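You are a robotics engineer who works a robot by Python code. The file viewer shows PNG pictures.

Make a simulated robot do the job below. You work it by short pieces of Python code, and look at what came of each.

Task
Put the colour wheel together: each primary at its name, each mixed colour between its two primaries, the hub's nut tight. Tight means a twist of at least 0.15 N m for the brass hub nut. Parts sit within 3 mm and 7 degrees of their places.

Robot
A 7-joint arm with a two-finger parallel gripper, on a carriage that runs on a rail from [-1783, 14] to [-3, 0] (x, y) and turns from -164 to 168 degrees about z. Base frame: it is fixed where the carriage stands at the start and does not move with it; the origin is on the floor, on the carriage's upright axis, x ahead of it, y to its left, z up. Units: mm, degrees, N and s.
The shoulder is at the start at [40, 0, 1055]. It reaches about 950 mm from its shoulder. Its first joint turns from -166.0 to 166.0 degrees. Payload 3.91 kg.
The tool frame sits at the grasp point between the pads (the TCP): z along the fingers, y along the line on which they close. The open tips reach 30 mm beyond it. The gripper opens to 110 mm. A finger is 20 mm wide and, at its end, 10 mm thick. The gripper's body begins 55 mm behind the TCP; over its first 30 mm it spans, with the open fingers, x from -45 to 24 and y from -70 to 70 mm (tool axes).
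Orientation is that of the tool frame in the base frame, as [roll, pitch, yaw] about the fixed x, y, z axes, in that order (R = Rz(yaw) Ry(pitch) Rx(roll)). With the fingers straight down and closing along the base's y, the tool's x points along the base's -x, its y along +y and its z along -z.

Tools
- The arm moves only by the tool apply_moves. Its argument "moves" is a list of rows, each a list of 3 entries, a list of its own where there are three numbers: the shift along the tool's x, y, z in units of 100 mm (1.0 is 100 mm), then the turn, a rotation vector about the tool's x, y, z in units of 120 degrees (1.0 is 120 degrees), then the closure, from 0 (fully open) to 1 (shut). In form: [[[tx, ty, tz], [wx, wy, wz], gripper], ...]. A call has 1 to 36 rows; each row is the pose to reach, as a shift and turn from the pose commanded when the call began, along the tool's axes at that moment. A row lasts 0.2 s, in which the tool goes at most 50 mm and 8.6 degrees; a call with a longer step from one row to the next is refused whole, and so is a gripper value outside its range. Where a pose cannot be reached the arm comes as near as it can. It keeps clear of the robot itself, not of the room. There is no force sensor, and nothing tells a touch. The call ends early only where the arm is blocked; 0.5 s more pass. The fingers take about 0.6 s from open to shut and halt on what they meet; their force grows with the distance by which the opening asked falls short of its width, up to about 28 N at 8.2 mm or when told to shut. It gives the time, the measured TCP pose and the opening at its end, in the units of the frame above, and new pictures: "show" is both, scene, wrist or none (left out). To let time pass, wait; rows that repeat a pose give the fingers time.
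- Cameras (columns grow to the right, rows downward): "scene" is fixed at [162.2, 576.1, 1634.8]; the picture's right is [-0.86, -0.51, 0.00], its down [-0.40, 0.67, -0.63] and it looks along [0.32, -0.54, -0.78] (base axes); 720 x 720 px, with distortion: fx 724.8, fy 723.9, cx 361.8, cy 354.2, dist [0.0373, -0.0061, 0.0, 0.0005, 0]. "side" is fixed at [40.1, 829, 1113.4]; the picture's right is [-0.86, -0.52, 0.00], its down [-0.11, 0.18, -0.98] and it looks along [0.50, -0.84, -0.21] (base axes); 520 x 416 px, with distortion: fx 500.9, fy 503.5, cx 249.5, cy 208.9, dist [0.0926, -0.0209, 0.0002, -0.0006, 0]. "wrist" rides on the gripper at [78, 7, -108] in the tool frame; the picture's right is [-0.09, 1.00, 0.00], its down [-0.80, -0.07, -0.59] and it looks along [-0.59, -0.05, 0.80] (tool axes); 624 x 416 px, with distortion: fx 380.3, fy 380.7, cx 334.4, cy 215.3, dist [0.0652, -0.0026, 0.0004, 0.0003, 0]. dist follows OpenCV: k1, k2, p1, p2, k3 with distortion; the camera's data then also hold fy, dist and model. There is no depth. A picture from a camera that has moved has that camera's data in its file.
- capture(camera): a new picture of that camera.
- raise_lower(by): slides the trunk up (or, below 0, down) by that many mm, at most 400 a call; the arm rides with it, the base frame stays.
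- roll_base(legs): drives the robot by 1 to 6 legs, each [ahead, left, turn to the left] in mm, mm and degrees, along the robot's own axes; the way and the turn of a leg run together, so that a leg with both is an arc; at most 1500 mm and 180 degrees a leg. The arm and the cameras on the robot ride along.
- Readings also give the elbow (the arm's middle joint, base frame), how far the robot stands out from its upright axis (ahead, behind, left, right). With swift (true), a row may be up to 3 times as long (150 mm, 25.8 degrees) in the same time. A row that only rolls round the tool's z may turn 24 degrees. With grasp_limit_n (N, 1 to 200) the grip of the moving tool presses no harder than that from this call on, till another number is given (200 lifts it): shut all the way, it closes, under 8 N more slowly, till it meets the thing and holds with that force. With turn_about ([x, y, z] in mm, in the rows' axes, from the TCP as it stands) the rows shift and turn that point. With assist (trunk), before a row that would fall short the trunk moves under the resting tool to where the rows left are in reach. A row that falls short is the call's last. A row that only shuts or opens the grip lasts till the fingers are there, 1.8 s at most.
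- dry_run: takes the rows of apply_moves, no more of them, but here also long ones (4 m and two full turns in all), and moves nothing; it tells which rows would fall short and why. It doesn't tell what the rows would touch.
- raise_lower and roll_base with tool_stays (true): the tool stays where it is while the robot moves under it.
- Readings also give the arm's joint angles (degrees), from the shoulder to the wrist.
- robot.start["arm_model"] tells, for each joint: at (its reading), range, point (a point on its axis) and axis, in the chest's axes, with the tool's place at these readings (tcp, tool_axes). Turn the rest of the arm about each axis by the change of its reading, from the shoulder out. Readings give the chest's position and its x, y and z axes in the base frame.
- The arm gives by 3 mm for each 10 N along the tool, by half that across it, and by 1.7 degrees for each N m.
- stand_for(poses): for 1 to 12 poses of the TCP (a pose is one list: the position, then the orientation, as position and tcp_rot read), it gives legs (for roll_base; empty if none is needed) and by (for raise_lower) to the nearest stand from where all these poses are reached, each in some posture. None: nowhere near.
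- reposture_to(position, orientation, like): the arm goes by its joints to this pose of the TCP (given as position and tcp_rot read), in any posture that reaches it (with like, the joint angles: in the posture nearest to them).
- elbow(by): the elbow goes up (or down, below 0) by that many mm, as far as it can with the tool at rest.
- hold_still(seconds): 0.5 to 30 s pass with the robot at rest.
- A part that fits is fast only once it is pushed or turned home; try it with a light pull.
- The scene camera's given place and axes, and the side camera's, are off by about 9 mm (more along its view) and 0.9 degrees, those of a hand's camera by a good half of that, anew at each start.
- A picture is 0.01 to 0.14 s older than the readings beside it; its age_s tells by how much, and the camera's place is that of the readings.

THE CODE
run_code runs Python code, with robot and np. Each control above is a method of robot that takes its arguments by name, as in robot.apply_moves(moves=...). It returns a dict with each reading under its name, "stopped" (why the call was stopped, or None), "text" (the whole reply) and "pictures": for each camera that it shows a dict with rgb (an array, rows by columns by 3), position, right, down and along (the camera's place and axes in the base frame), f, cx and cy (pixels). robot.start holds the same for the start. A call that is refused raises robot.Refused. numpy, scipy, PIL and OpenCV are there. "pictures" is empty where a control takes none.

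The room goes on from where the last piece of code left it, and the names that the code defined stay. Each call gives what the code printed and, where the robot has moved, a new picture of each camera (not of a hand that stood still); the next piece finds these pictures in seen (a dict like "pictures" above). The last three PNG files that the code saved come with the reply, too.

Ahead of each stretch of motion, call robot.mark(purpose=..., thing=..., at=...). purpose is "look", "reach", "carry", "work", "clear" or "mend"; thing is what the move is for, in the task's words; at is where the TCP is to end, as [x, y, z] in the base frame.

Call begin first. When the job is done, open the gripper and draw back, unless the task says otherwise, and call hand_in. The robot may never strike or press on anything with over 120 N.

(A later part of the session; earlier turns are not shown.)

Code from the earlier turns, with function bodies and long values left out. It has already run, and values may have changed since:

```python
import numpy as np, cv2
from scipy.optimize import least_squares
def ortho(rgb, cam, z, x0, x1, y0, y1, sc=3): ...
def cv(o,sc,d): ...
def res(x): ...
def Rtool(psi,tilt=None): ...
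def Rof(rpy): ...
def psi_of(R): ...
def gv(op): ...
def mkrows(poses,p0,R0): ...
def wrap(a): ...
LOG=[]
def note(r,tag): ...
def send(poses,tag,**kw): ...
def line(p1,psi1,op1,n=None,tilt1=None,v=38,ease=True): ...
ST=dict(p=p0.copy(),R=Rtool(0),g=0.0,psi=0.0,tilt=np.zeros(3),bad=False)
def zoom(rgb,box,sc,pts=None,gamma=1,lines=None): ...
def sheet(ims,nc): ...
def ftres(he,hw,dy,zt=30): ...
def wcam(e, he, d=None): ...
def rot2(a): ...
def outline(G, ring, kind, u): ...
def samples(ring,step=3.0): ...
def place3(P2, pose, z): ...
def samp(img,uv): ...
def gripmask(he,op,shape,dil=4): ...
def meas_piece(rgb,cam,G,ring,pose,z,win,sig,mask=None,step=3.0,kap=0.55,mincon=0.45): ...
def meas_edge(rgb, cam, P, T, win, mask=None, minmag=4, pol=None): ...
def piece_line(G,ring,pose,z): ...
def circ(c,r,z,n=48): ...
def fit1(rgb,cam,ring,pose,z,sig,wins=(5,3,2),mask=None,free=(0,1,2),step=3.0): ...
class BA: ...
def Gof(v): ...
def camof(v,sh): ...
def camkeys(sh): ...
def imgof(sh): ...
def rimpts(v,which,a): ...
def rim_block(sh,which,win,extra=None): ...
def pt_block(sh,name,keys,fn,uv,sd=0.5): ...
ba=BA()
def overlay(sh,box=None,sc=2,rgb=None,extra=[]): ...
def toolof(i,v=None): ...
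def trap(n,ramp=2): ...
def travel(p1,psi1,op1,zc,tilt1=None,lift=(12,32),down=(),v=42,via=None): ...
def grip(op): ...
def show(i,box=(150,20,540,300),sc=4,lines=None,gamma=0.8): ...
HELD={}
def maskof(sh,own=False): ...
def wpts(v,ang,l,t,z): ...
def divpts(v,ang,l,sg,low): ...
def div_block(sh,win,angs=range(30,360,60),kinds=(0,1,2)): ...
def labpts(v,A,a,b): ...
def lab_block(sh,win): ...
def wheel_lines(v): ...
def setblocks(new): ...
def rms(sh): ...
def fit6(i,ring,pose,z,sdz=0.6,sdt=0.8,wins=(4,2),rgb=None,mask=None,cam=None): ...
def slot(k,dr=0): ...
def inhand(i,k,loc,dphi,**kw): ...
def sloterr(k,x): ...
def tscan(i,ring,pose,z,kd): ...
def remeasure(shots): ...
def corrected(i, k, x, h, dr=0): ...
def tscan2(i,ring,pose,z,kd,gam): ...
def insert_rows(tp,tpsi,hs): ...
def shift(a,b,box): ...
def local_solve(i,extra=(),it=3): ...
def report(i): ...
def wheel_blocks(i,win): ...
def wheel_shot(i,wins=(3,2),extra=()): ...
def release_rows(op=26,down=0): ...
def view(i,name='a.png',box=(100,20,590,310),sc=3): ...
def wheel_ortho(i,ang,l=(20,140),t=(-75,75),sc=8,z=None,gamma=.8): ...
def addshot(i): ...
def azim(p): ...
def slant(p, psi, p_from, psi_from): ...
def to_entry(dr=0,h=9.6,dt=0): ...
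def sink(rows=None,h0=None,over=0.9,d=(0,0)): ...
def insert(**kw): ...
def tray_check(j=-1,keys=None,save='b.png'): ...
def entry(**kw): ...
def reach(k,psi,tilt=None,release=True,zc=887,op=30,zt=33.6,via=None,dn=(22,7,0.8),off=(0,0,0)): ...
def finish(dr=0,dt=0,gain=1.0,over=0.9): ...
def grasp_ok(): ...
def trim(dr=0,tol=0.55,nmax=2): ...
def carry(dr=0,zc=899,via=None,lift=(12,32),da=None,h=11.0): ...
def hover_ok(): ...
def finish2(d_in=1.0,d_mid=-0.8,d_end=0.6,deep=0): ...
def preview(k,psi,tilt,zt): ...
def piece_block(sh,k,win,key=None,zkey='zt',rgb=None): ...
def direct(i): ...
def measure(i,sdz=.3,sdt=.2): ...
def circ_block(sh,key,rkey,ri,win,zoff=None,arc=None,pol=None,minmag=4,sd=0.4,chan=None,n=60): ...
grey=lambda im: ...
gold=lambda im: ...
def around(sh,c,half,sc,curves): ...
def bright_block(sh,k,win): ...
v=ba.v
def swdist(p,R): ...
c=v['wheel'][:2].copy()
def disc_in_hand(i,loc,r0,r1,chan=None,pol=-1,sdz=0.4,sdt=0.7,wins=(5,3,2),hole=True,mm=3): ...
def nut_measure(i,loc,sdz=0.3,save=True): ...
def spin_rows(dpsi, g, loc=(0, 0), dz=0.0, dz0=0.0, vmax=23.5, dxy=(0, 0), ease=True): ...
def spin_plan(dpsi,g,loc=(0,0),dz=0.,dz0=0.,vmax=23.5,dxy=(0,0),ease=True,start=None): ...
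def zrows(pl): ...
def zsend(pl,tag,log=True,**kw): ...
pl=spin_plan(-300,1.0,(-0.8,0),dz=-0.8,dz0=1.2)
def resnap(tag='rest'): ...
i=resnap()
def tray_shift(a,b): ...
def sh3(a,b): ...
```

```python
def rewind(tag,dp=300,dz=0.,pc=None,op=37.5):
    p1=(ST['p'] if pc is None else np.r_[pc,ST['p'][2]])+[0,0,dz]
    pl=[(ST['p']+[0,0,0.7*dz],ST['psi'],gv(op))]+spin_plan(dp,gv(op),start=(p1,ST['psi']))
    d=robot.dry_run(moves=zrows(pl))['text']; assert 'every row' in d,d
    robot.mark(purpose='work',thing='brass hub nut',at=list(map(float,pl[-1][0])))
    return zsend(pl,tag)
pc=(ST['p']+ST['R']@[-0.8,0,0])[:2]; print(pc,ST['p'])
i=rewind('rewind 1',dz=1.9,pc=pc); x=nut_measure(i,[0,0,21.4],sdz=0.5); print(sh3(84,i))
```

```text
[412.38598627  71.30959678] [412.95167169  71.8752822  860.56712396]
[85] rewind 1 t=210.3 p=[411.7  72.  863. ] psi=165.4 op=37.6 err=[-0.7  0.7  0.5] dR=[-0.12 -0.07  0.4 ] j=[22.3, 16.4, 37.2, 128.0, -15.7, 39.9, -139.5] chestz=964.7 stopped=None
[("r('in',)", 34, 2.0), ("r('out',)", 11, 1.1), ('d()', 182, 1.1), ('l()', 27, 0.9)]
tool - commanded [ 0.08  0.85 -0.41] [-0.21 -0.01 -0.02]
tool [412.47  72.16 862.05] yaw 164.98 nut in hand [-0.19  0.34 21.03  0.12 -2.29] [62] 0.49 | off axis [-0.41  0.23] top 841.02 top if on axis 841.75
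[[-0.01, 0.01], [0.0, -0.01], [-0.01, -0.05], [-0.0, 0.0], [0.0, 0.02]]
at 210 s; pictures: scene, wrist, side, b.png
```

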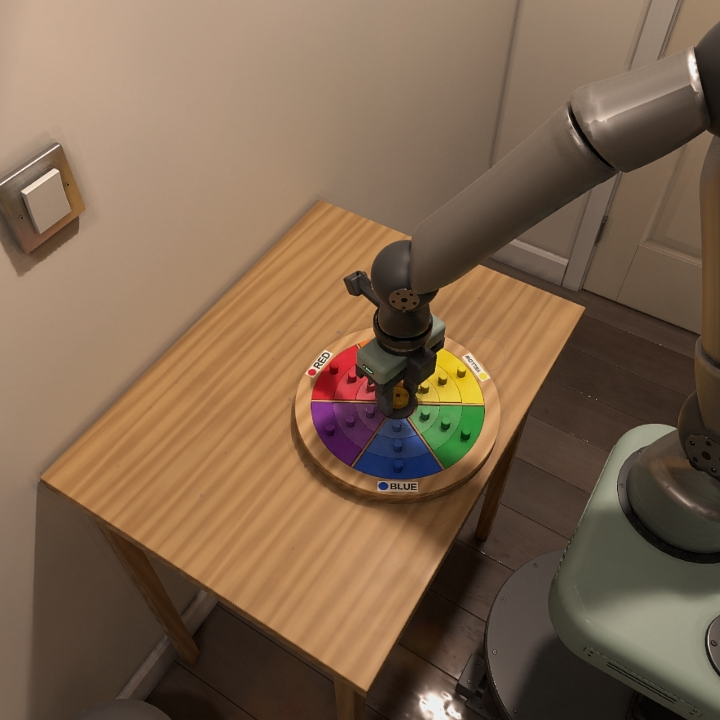

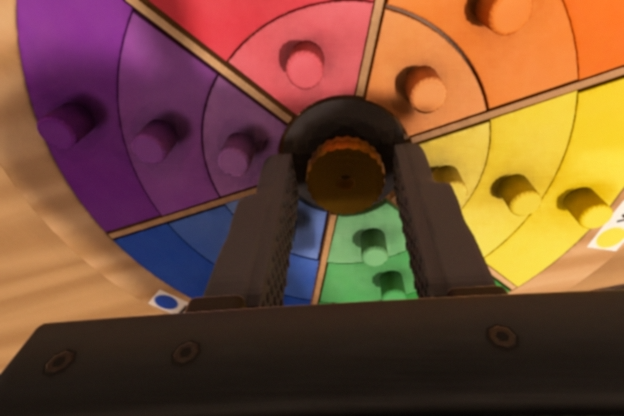

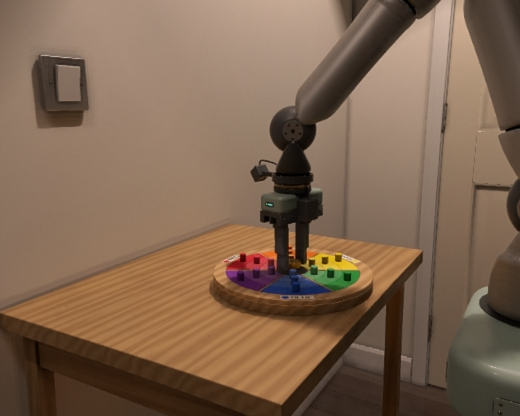

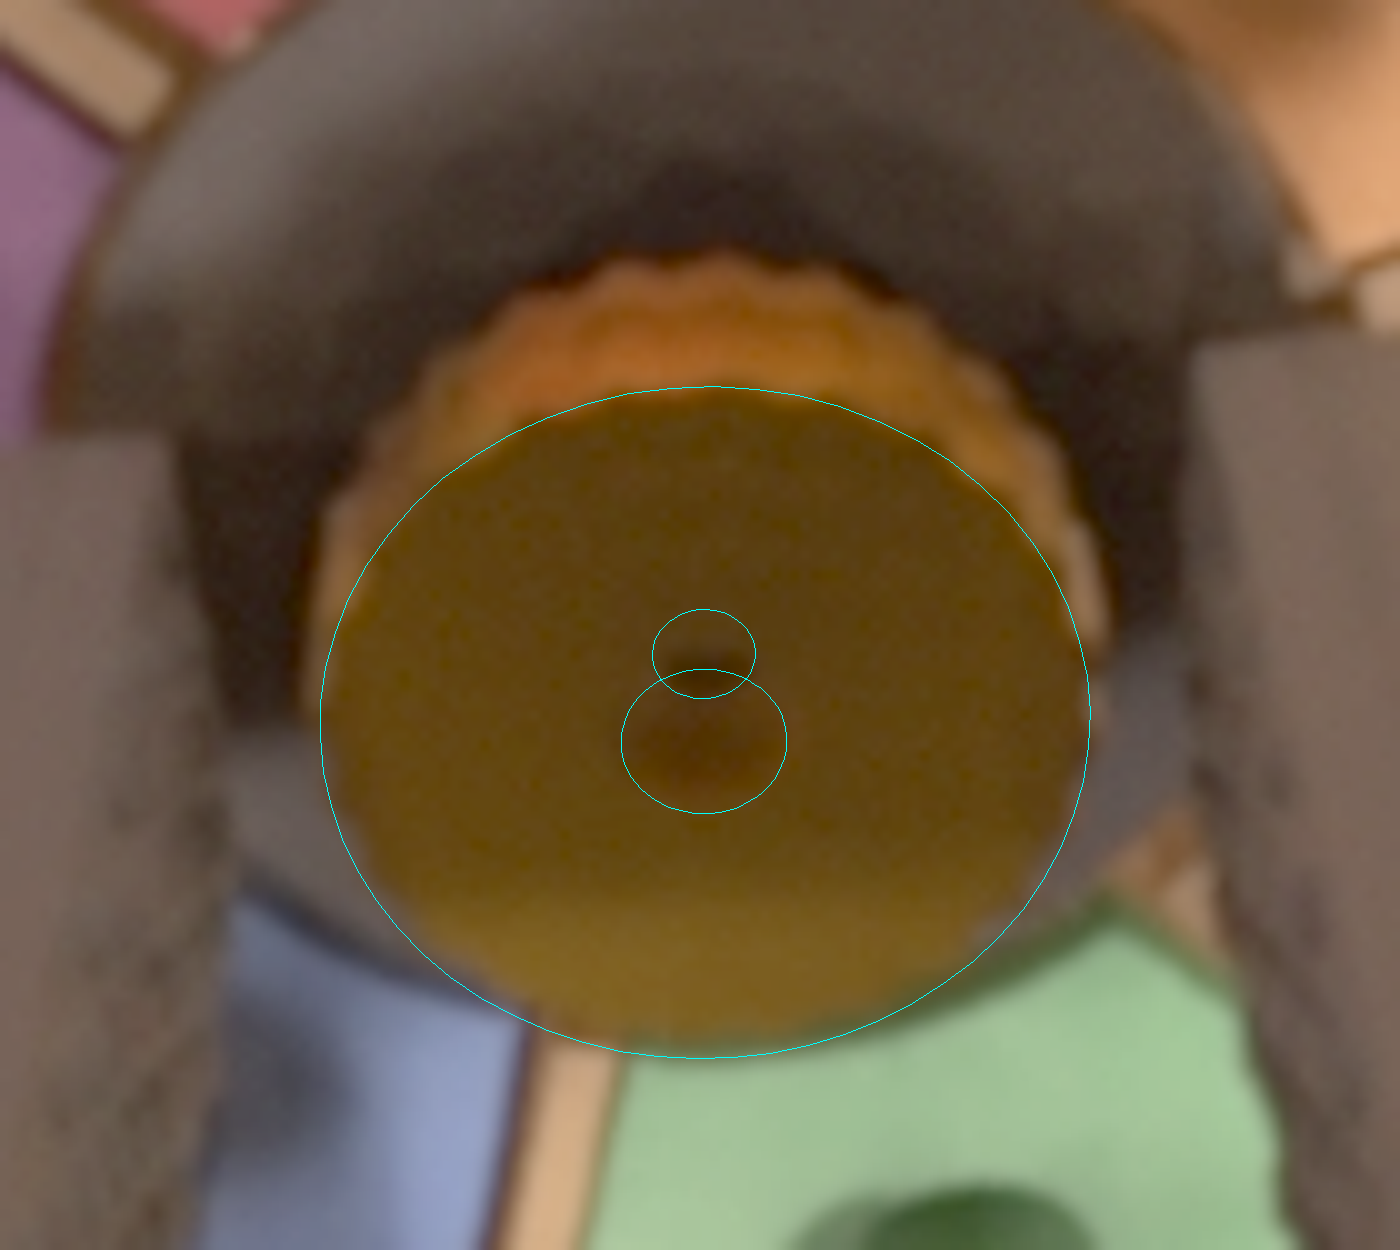

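```python
def edge_z(i,r,z0,pol,win=3,half=50,chan=None):
    cam=camof(ba.v,i); a0=np.arctan2(*(cam.pos[:2]-c)[::-1]); a=a0+np.radians(np.linspace(-half,half,41))
    Nn=np.c_[np.cos(a),np.sin(a),0*a]; T=np.cross([0,0,1.],Nn); z=z0
    P=lambda z:np.r_[c,z]+r*Nn
    im=imgof(i).astype(np.float32); im=np.repeat((im[...,0] if chan is None else chan(im))[...,None],3,2)
    for w in (win,2):
        uv=cam.proj(P(z)); t=cam.proj(P(z)+.1*T)-uv; sg=pol*np.sign(np.sum(np.c_[t[:,1],-t[:,0]]*(cam.proj(P(z)+.1*Nn)-uv),1))
        m=meas_edge(im,cam,P(z),T,w,None,minmag=2,pol=sg); j=m[:,0].astype(int)
        z=least_squares(lambda q:np.sum((cam.proj(P(q[0])[j])-m[:,1:3])*m[:,3:5],1),[z],loss='soft_l1',f_scale=.7).x[0]
    return round(z,2),len(m)
for j in (81,82,83,85):
    print(j,'top',edge_z(j,14.5,841.5,1),'knurl bottom',edge_z(j,14.5,832.5,-1),'washer',edge_z(j,25.3,825,-1,half=40))
```

```text
81 top (np.float64(842.18), 41) knurl bottom (np.float64(832.32), 41) washer (np.float64(822.91), 27)
82 top (np.float64(842.18), 41) knurl bottom (np.float64(832.31), 41) washer (np.float64(822.86), 27)
83 top (np.float64(843.18), 20) knurl bottom (np.float64(831.88), 41) washer (np.float64(823.36), 41)
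85 top (np.float64(841.37), 41) knurl bottom (np.float64(831.47), 41) washer (np.float64(822.77), 26)
at 210 s; pictures: none, as the robot has not moved
```

```python
TURN=[300]
def stroke(tag,dp=330,F=8,trim=(0,0,0),press=0.0):
    p1=ST['p']+np.array(trim,float)
    pre=[(p1,ST['psi'],gv(32))] if np.any(trim) else []
    pl=pre+[(p1,ST['psi'],1.0)]+spin_plan(-dp,1.0,start=(p1,ST['psi']),dz=-dp/360,dz0=-press)
    d=robot.dry_run(moves=zrows(pl))['text']; assert 'every row' in d,d
    robot.mark(purpose='work',thing='brass hub nut',at=list(map(float,pl[-1][0])))
    TURN.append(dp); return zsend(pl,tag,grasp_limit_n=F)
def nut_state(i):
    p,R=toolof(i); HELD[i]=[circ(c,15,841),circ(c,15,836)]
    wheel_shot(i,(6,4,2.5,2)); p,R=toolof(i)
    z0=842.18-sum(TURN)/360
    print('tool - axis',(p[:2]-c).round(2),'z',p[2].round(2),'tool-cmd',(p-LOG[i]['cp']).round(2),'yaw lag',round(wrap(psi_of(R)-psi_of(LOG[i]['cR'])),2),'| expected top',round(z0,2),'top',edge_z(i,14.5,max(z0,837.8),1),'knurl bottom+9.87',round(edge_z(i,14.5,max(z0,837.8)-9.87,-1)[0]+9.87,2))
    try: print('board',sh3(84,i)[:3])
    except Exception: print('board: no match')
i=stroke('screw 2',trim=(0.1,-0.4,0)); nut_state(i); show(i,(275,90,415,235),7,gamma=.55).save('a.png')
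assert not ST['bad']
```

```text
[86] screw 2 t=214.8 p=[412.8  70.8 862. ] psi=-164.9 op=27.5 err=[ 0.3 -0.1  0.4] dR=[ 0.34 -0.12  0.1 ] j=[-31.7, 14.6, -23.2, 128.1, 9.6, 38.7, 166.5] chestz=964.7 stopped=None
tool - axis [-0.6  -1.86] z 862.34 tool-cmd [-0.48 -1.2   0.79] yaw lag 0.34 | expected top 840.43 top (np.float64(842.43), 16) knurl bottom+9.87 842.47
board [[0.06, -0.09], [0.05, -0.03], [0.09, -0.08]]
at 215 s; pictures: scene, wrist, side, a.png
```

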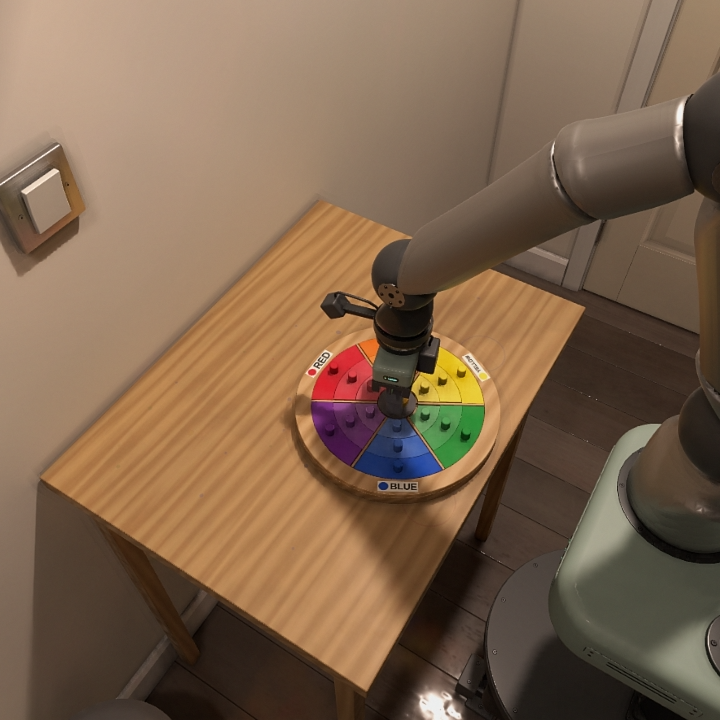

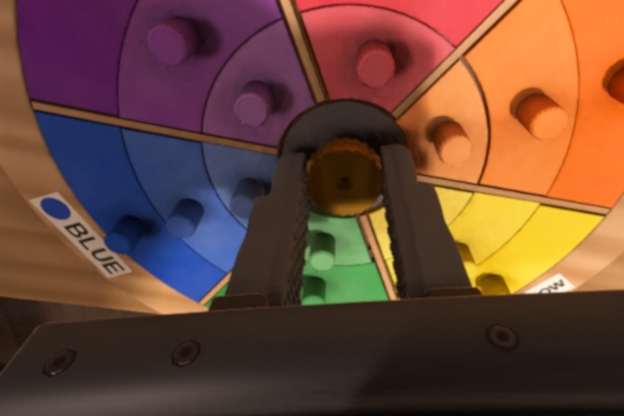

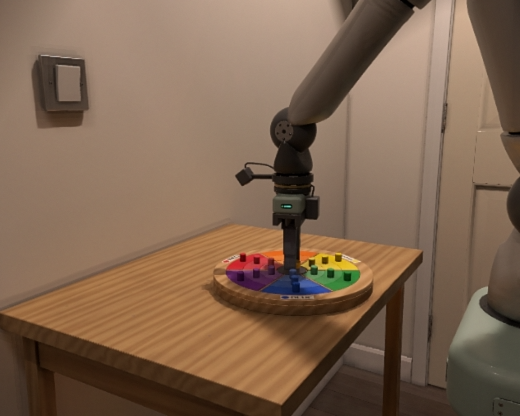

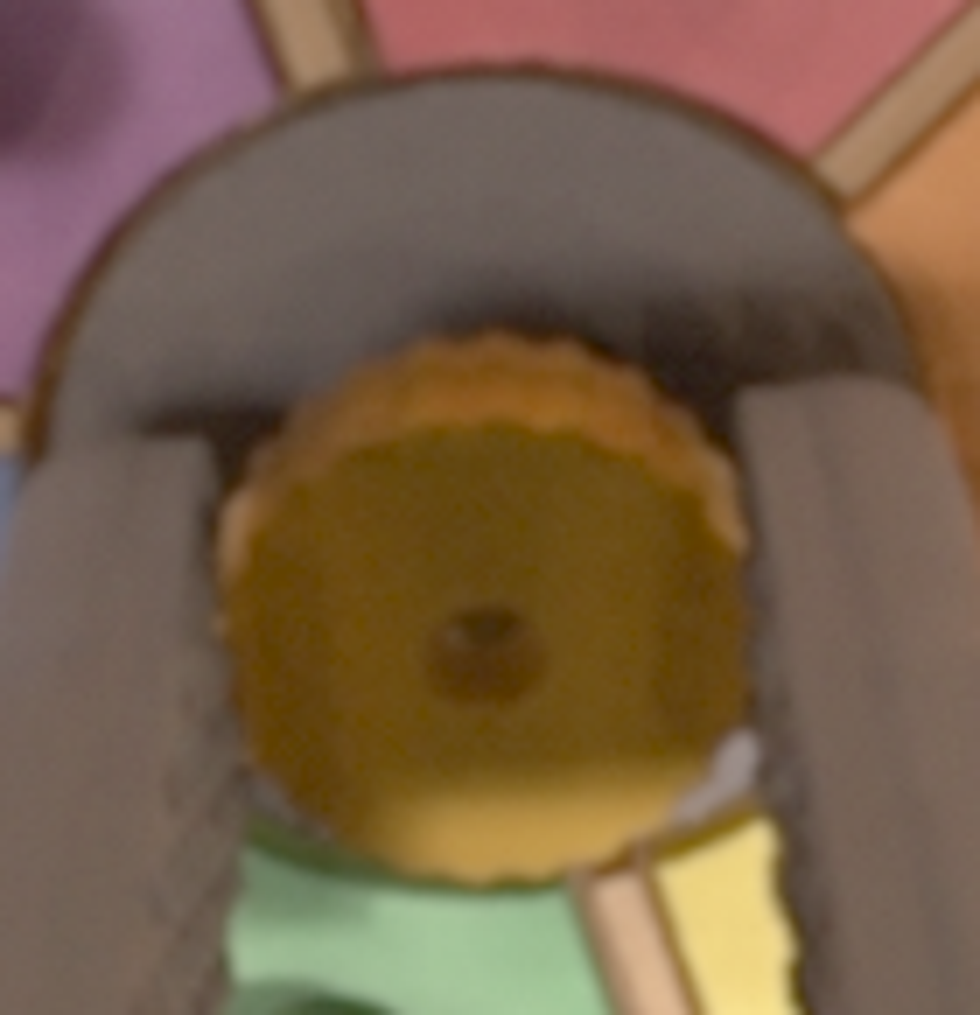

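```python
report(i); view(i,'a.png',box=(0,0,624,320),sc=3)
print(v['d%d'%i].round(2))
```

```text
[("r('out',)", 6, 8.3), ("r('in',)", 12, 2.7), ('d()', 137, 2.0), ('l()', 41, 1.5)]
tool - commanded [-0.48 -1.2   0.79] [ 0.34 -0.12  0.34]
[-0.3  -1.11  0.25  0.07 -0.06  0.21]
at 215 s; pictures: a.png
```

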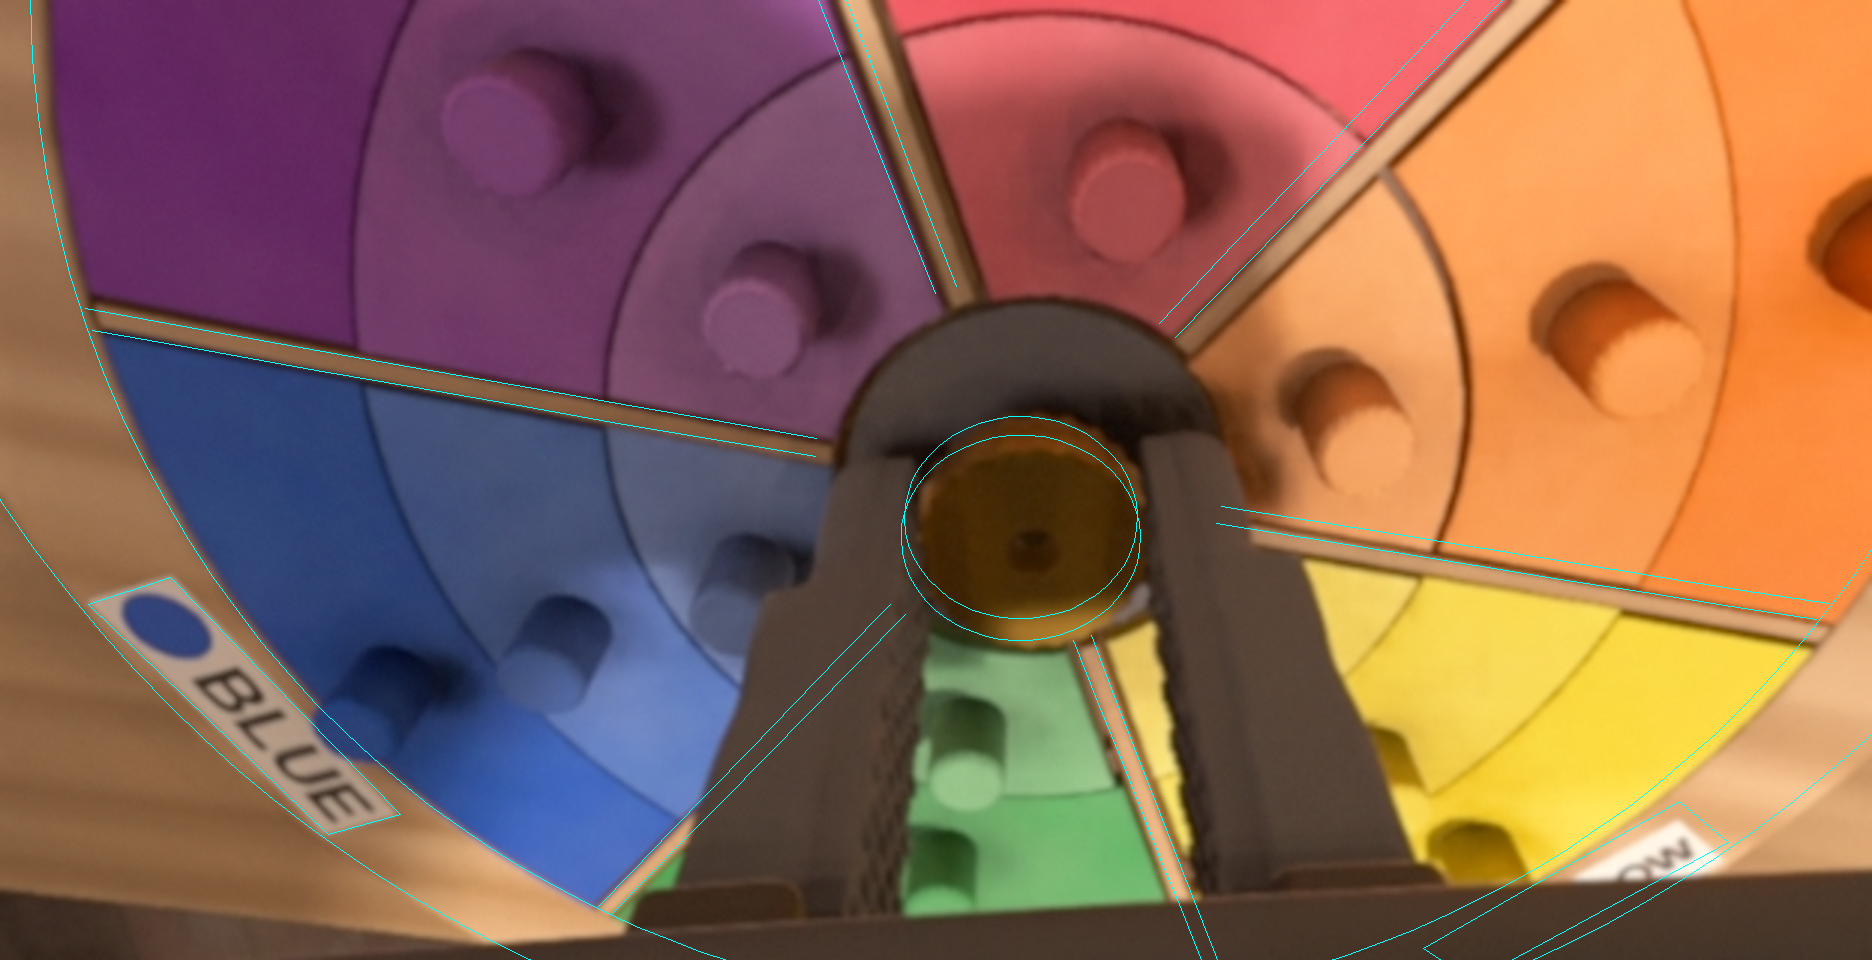

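```python
v['wheel'][:2]+=[-0.2,-0.6]; c=v['wheel'][:2].copy()
def wheel_fit(i):
    k='d%d'%i; best=None; HELD[i]=[circ(c,15,841),circ(c,15,836)]
    ba.pri[k]=(np.zeros(6),np.array([.8,.8,.8,.09,.09,1.0]))
    for y0 in (-1,0,1):
        v[k][:]=[0,0,0,0,0,y0]; ba.blocks=[b for b in ba.blocks if not (len(b[0])>1 and b[0][1]==i)]
        wheel_shot(i,(4,3,2.5,2))
        r=np.concatenate([b[2](v) for b in ba.blocks if len(b[0])>1 and b[0][1]==i]); s=np.sum(np.abs(r)<1.5)
        if best is None or s>best[0]: best=(s,v[k].copy())
    v[k][:]=best[1]; wheel_shot(i,(2,)); return best[0]
def nut_state(i,turn=None):
    s=wheel_fit(i); p,R=toolof(i); z0=842.18-(sum(TURN) if turn is None else turn)/360
    print(i,'inliers',s,'tool - axis',(p[:2]-c).round(2),'z',p[2].round(2),'tool-cmd',(p-LOG[i]['cp']).round(2),'yaw lag',round(wrap(psi_of(R)-psi_of(LOG[i]['cR'])),2),'| expected top',round(z0,2),'top',edge_z(i,14.5,max(z0,837.8),1),'knurl bottom+9.87',round(edge_z(i,14.5,max(z0,837.8)-9.87,-1)[0]+9.87,2))
    try: print('   board',sh3(84,i)[:3])
    except Exception: print('   board: no match')
nut_state(82,0); nut_state(84,300); nut_state(85,300); nut_state(86); view(86,'a.png',box=(0,0,624,320),sc=3)
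```

```text
82 inliers 242 tool - axis [ 0.77 -0.18] z 863.17 tool-cmd [ 0.02 -0.31  3.  ] yaw lag 0.1 | expected top 842.18 top (np.float64(842.18), 41) knurl bottom+9.87 842.18
   board [[0.0, 0.02], [0.01, 0.0], [-0.03, -0.04]]
84 inliers 253 tool - axis [0.57 0.55] z 862.18 tool-cmd [ 0.02 -0.35  1.61] yaw lag 1.2 | expected top 841.35 top (np.float64(842.85), 18) knurl bottom+9.87 841.69
   board [[0.0, 0.0], [0.0, 0.0], [0.0, 0.0]]
85 inliers 216 tool - axis [-0.17  0.57] z 862.02 tool-cmd [-0.15  0.24 -0.44] yaw lag -0.06 | expected top 841.35 top (np.float64(841.4), 41) knurl bottom+9.87 841.38
   board [[-0.01, 0.01], [0.0, -0.01], [-0.01, -0.05]]
86 inliers 262 tool - axis [ 0.34 -0.02] z 861.15 tool-cmd [ 0.26  0.05 -0.4 ] yaw lag 1.46 | expected top 840.43 top (np.float64(840.3), 41) knurl bottom+9.87 840.7
   board [[0.06, -0.09], [0.05, -0.03], [0.09, -0.08]]
at 215 s; pictures: a.png
```

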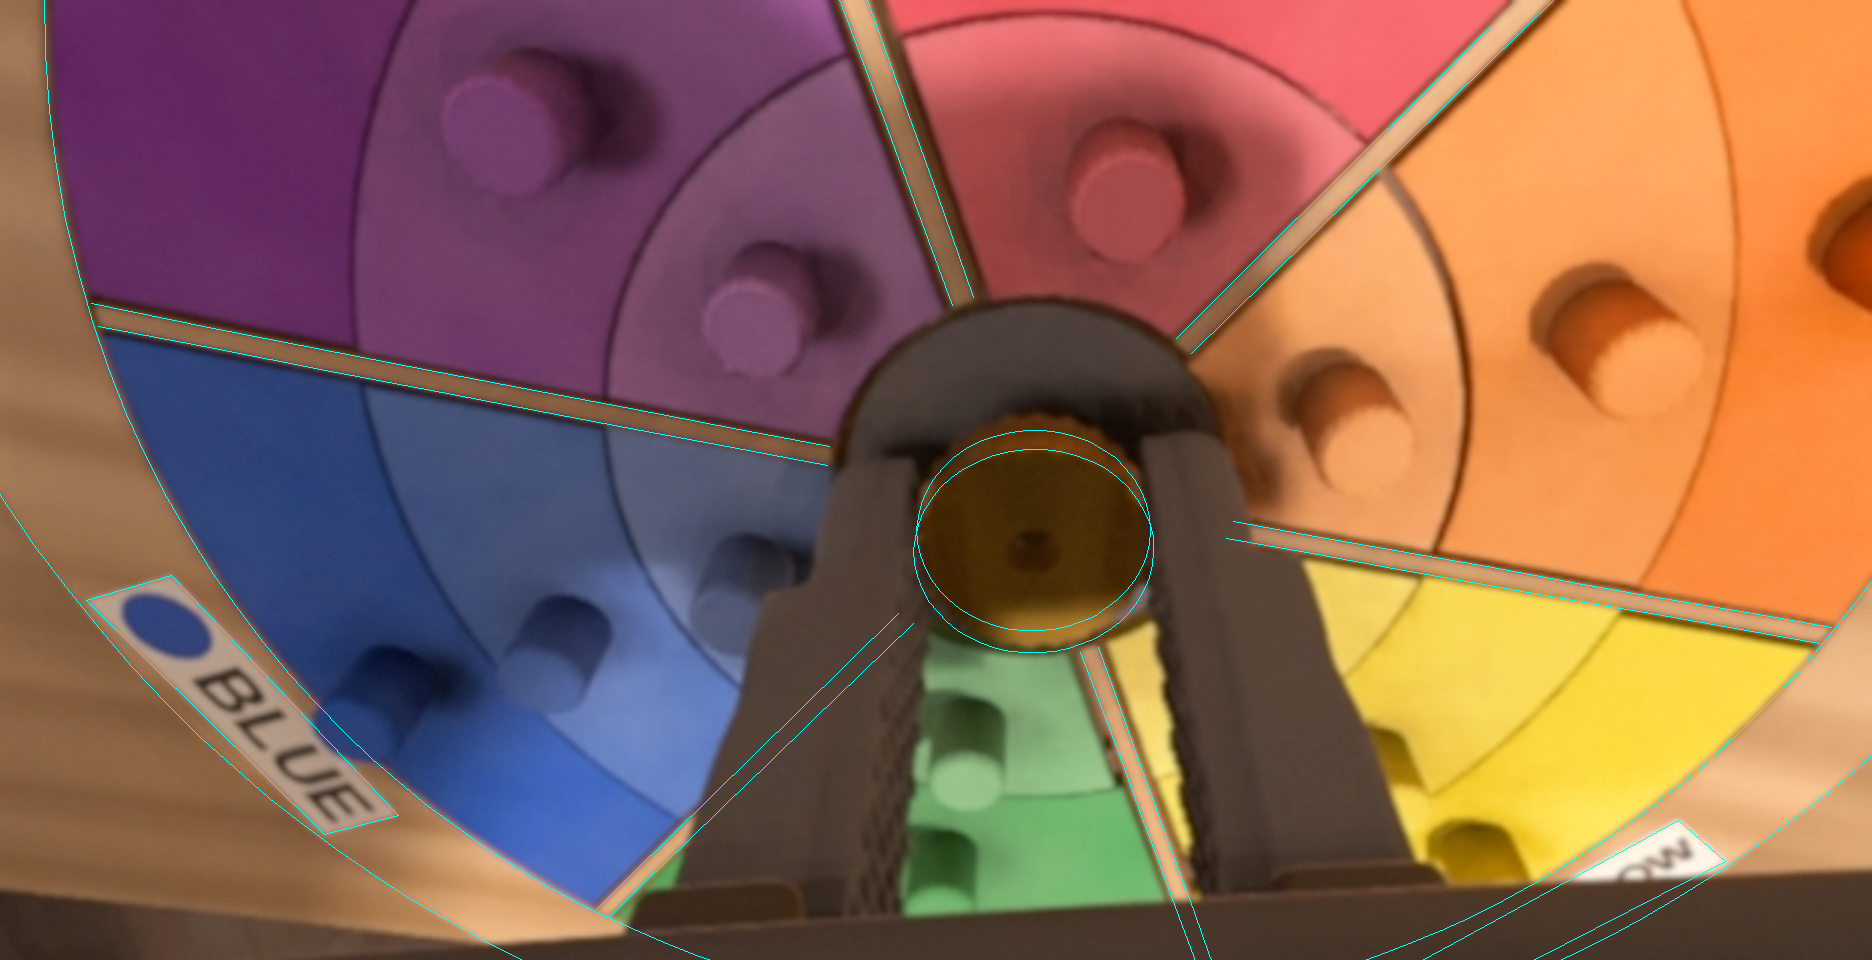

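```python
i=rewind('rewind 2',dp=340); nut_state(i)
p,R=toolof(i); assert np.linalg.norm(p[:2]-c)<1.2 and not ST['bad']
i=stroke('screw 3'); nut_state(i); show(i,(275,90,415,235),7,gamma=.55).save('a.png')
```

```text
[87] rewind 2 t=218.9 p=[412.4  71.  862.3] psi=175.3 op=37.5 err=[-0.1  0.1  0.7] dR=[-0.02 -0.2   0.3 ] j=[22.9, 16.6, 37.8, 128.1, -16.0, 39.7, -149.1] chestz=964.7 stopped=None
87 inliers 234 tool - axis [0.17 0.37] z 861.42 tool-cmd [ 0.09  0.44 -0.13] yaw lag 0.16 | expected top 840.43 top (np.float64(840.67), 41) knurl bottom+9.87 840.62
   board [[0.08, -0.03], [0.06, -0.06], [0.09, -0.07]]
[88] screw 3 t=223.4 p=[411.8  70.6 860.9] psi=-155.1 op=29.9 err=[-0.7 -0.3  0.3] dR=[ 0.08 -0.18 -0.1 ] j=[-31.6, 14.7, -23.0, 128.1, 9.2, 38.6, 157.2] chestz=964.7 stopped=None
88 inliers 257 tool - axis [0.02 0.02] z 860.15 tool-cmd [-0.06  0.09 -0.48] yaw lag 0.21 | expected top 839.51 top (np.float64(839.93), 21) knurl bottom+9.87 839.82
   board [[0.04, -0.05], [0.02, -0.02], [0.06, -0.05]]
at 223 s; pictures: scene, wrist, side, a.png
```

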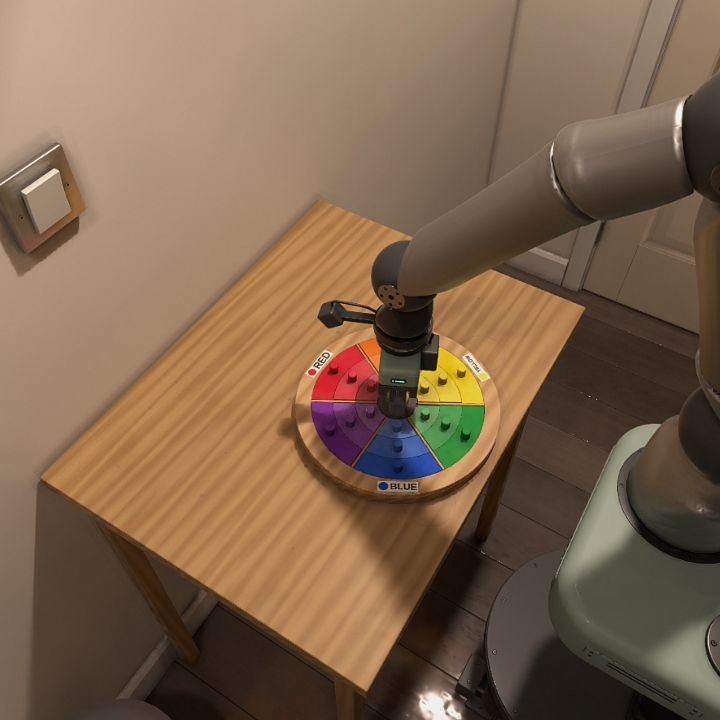

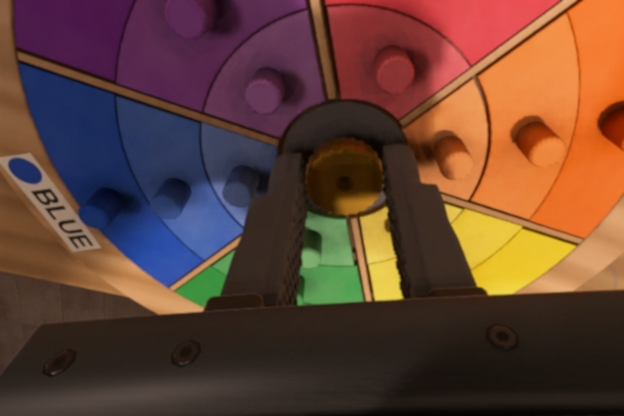

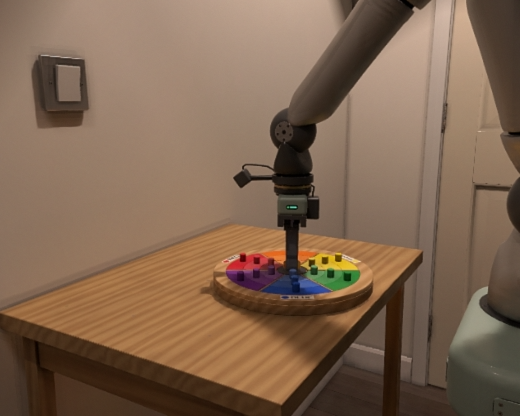

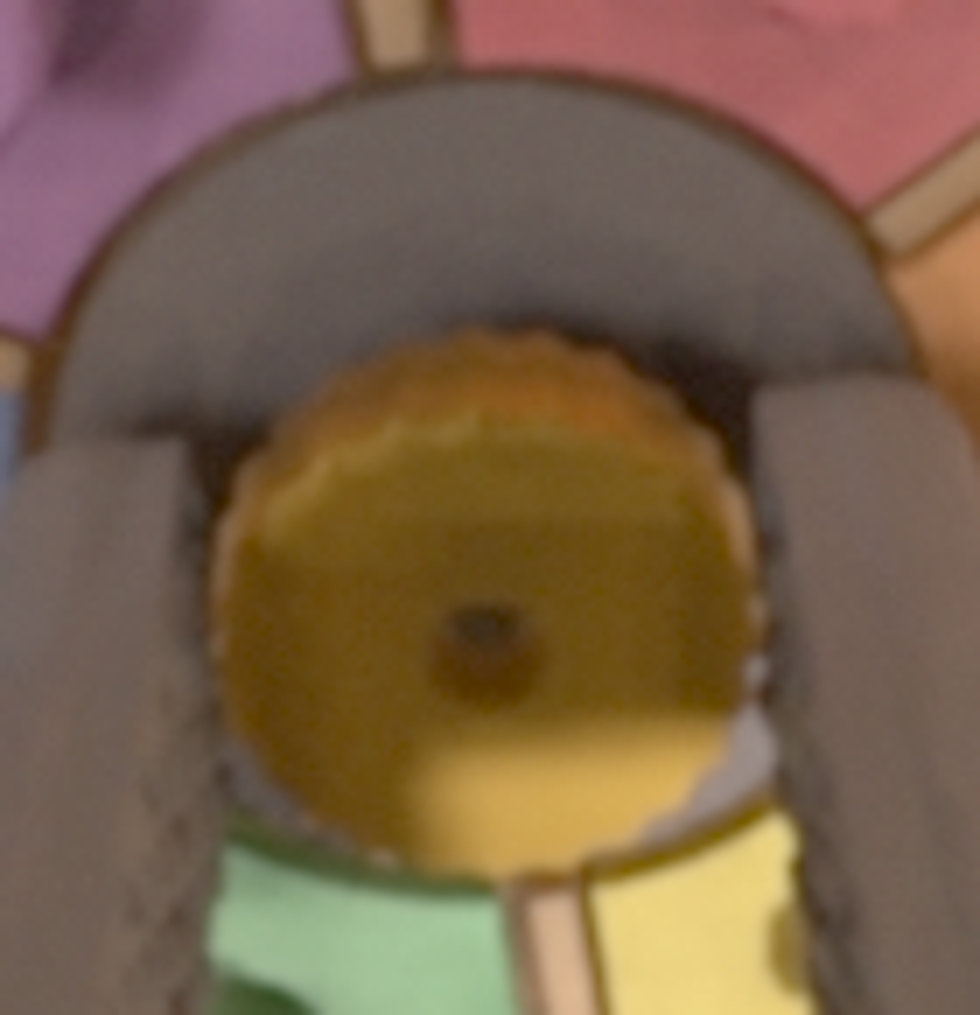

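```python
i=rewind('rewind 3',dp=330); nut_state(i)
p,R=toolof(i); assert np.linalg.norm(p[:2]-c)<1.2 and not ST['bad']
i=stroke('screw 4',F=6); nut_state(i); show(i,(275,90,415,235),7,gamma=.55).save('a.png')
```

```text
[89] rewind 3 t=227.4 p=[411.6  69.9 860.7] psi=174.9 op=37.6 err=[-0.9 -1.   0.1] dR=[-0.22 -0.18 -0.1 ] j=[24.6, 17.1, 39.7, 128.3, -17.5, 39.7, -147.5] chestz=965.0 stopped=None
89 inliers 237 tool - axis [-0.47 -0.42] z 860.35 tool-cmd [-0.55 -0.35 -0.28] yaw lag -1.28 | expected top 839.51 top (np.float64(839.61), 41) knurl bottom+9.87 839.69
   board [[0.04, -0.03], [0.04, -0.02], [0.05, -0.08]]
[90] screw 4 t=232.3 p=[411.2  71.6 859.7] psi=-155.1 op=27.9 err=[-1.3  0.7 -0. ] dR=[-0.13  0.05 -0.1 ] j=[-31.0, 14.8, -22.3, 128.2, 8.7, 38.5, 157.8] chestz=965.0 stopped=None
90 inliers 257 tool - axis [-0.46 -0.17] z 859.22 tool-cmd [-0.54 -0.1  -0.49] yaw lag 0.37 | expected top 838.6 top (np.float64(838.93), 28) knurl bottom+9.87 839.18
   board [[0.07, -0.07], [0.05, -0.05], [0.07, -0.07]]
at 232 s; pictures: scene, wrist, side, a.png
```

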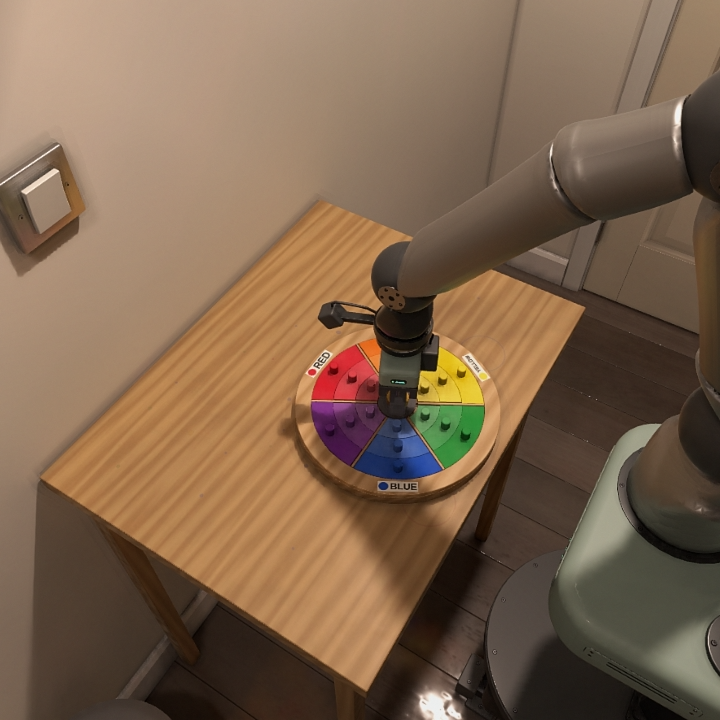

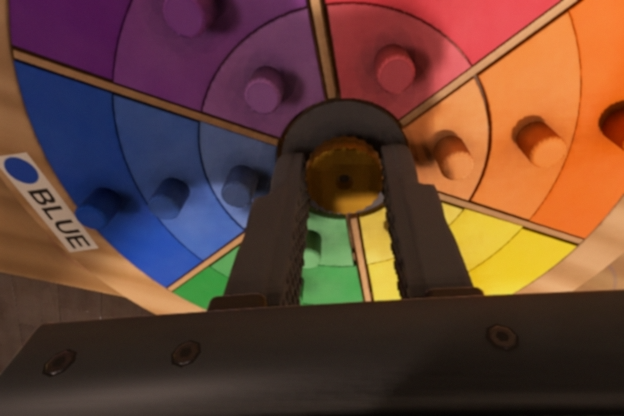

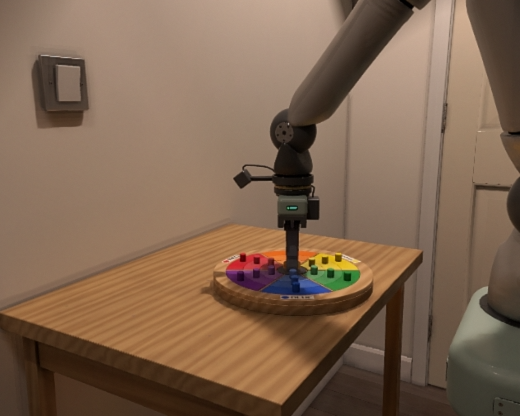

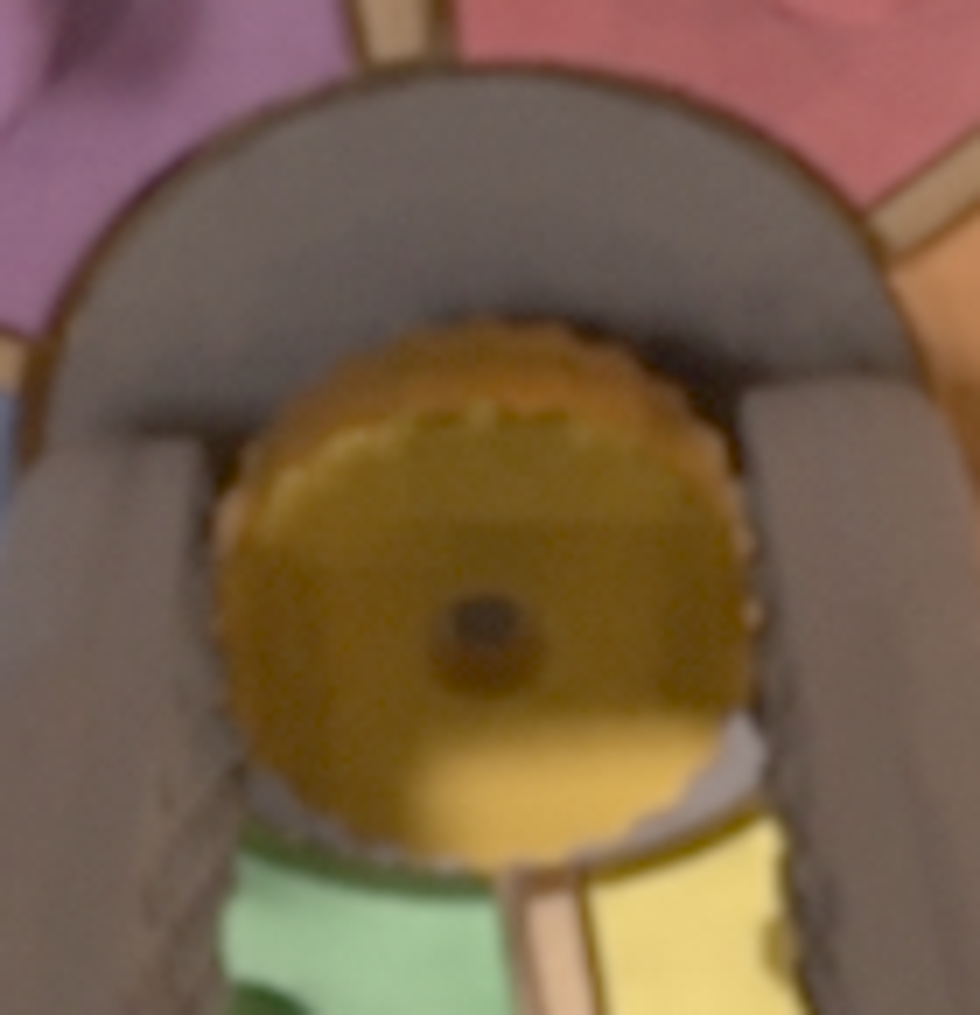

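```python
i=rewind('rewind 4',dp=330); nut_state(i); show(i,(275,90,415,235),7,gamma=.55).save('b.png')
p,R=toolof(i); assert np.linalg.norm(p[:2]-c)<1.2 and not ST['bad']
def twist(tag,dp,F,close=False,dz=None,trim=(0,0,0),vmax=23.5,dz0=0.):
    p1=ST['p']+np.array(trim,float); dz=-dp/360 if dz is None else dz
    pl=([(ST['p'].copy(),ST['psi'],1.0)] if close else [])+spin_plan(-dp+0.05,1.0,dxy=trim[:2],dz=dz,dz0=dz0,vmax=vmax)
    pl.append((pl[-1][0],pl[-1][1]-0.05,1.0))
    d=robot.dry_run(moves=zrows(pl))['text']; assert 'every row' in d,d
    robot.mark(purpose='work',thing='brass hub nut',at=list(map(float,pl[-1][0])))
    TURN.append(dp); return zsend(pl,tag,grasp_limit_n=F)
i=twist('screw 5a',210,4.5,close=True); nut_state(i); show(i,(275,90,415,235),7,gamma=.55).save('a.png')
```

```text
[91] rewind 4 t=236.3 p=[414.1  70.9 859.1] psi=175.1 op=37.1 err=[ 1.6 -0.  -0.6] dR=[-0.11 -0.09  0.1 ] j=[23.0, 17.2, 38.0, 128.1, -16.9, 39.4, -148.1] chestz=965.0 stopped=None
91 inliers 239 tool - axis [0.33 0.34] z 858.56 tool-cmd [ 0.25  0.41 -1.16] yaw lag -1.18 | expected top 838.6 top (np.float64(838.76), 41) knurl bottom+9.87 838.89
   board [[0.07, -0.06], [0.04, -0.05], [0.07, -0.1]]
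[92] screw 5a t=239.7 p=[413.5  70.6 859.1] psi=-35.0 op=29.5 err=[ 1.  -0.3 -0. ] dR=[-0.2  -0.11 -0.  ] j=[-12.6, 13.9, -1.9, 128.2, 0.6, 37.8, 45.2] chestz=965.0 stopped=None
92 inliers 256 tool - axis [ 0.51 -0.57] z 858.61 tool-cmd [ 0.43 -0.5  -0.52] yaw lag 0.2 | expected top 838.01 top (np.float64(839.38), 5) knurl bottom+9.87 838.95
   board [[-0.16, 0.06], [0.19, 0.16], [0.2, -0.1]]
at 240 s; pictures: scene, wrist, side, b.png, a.png
```

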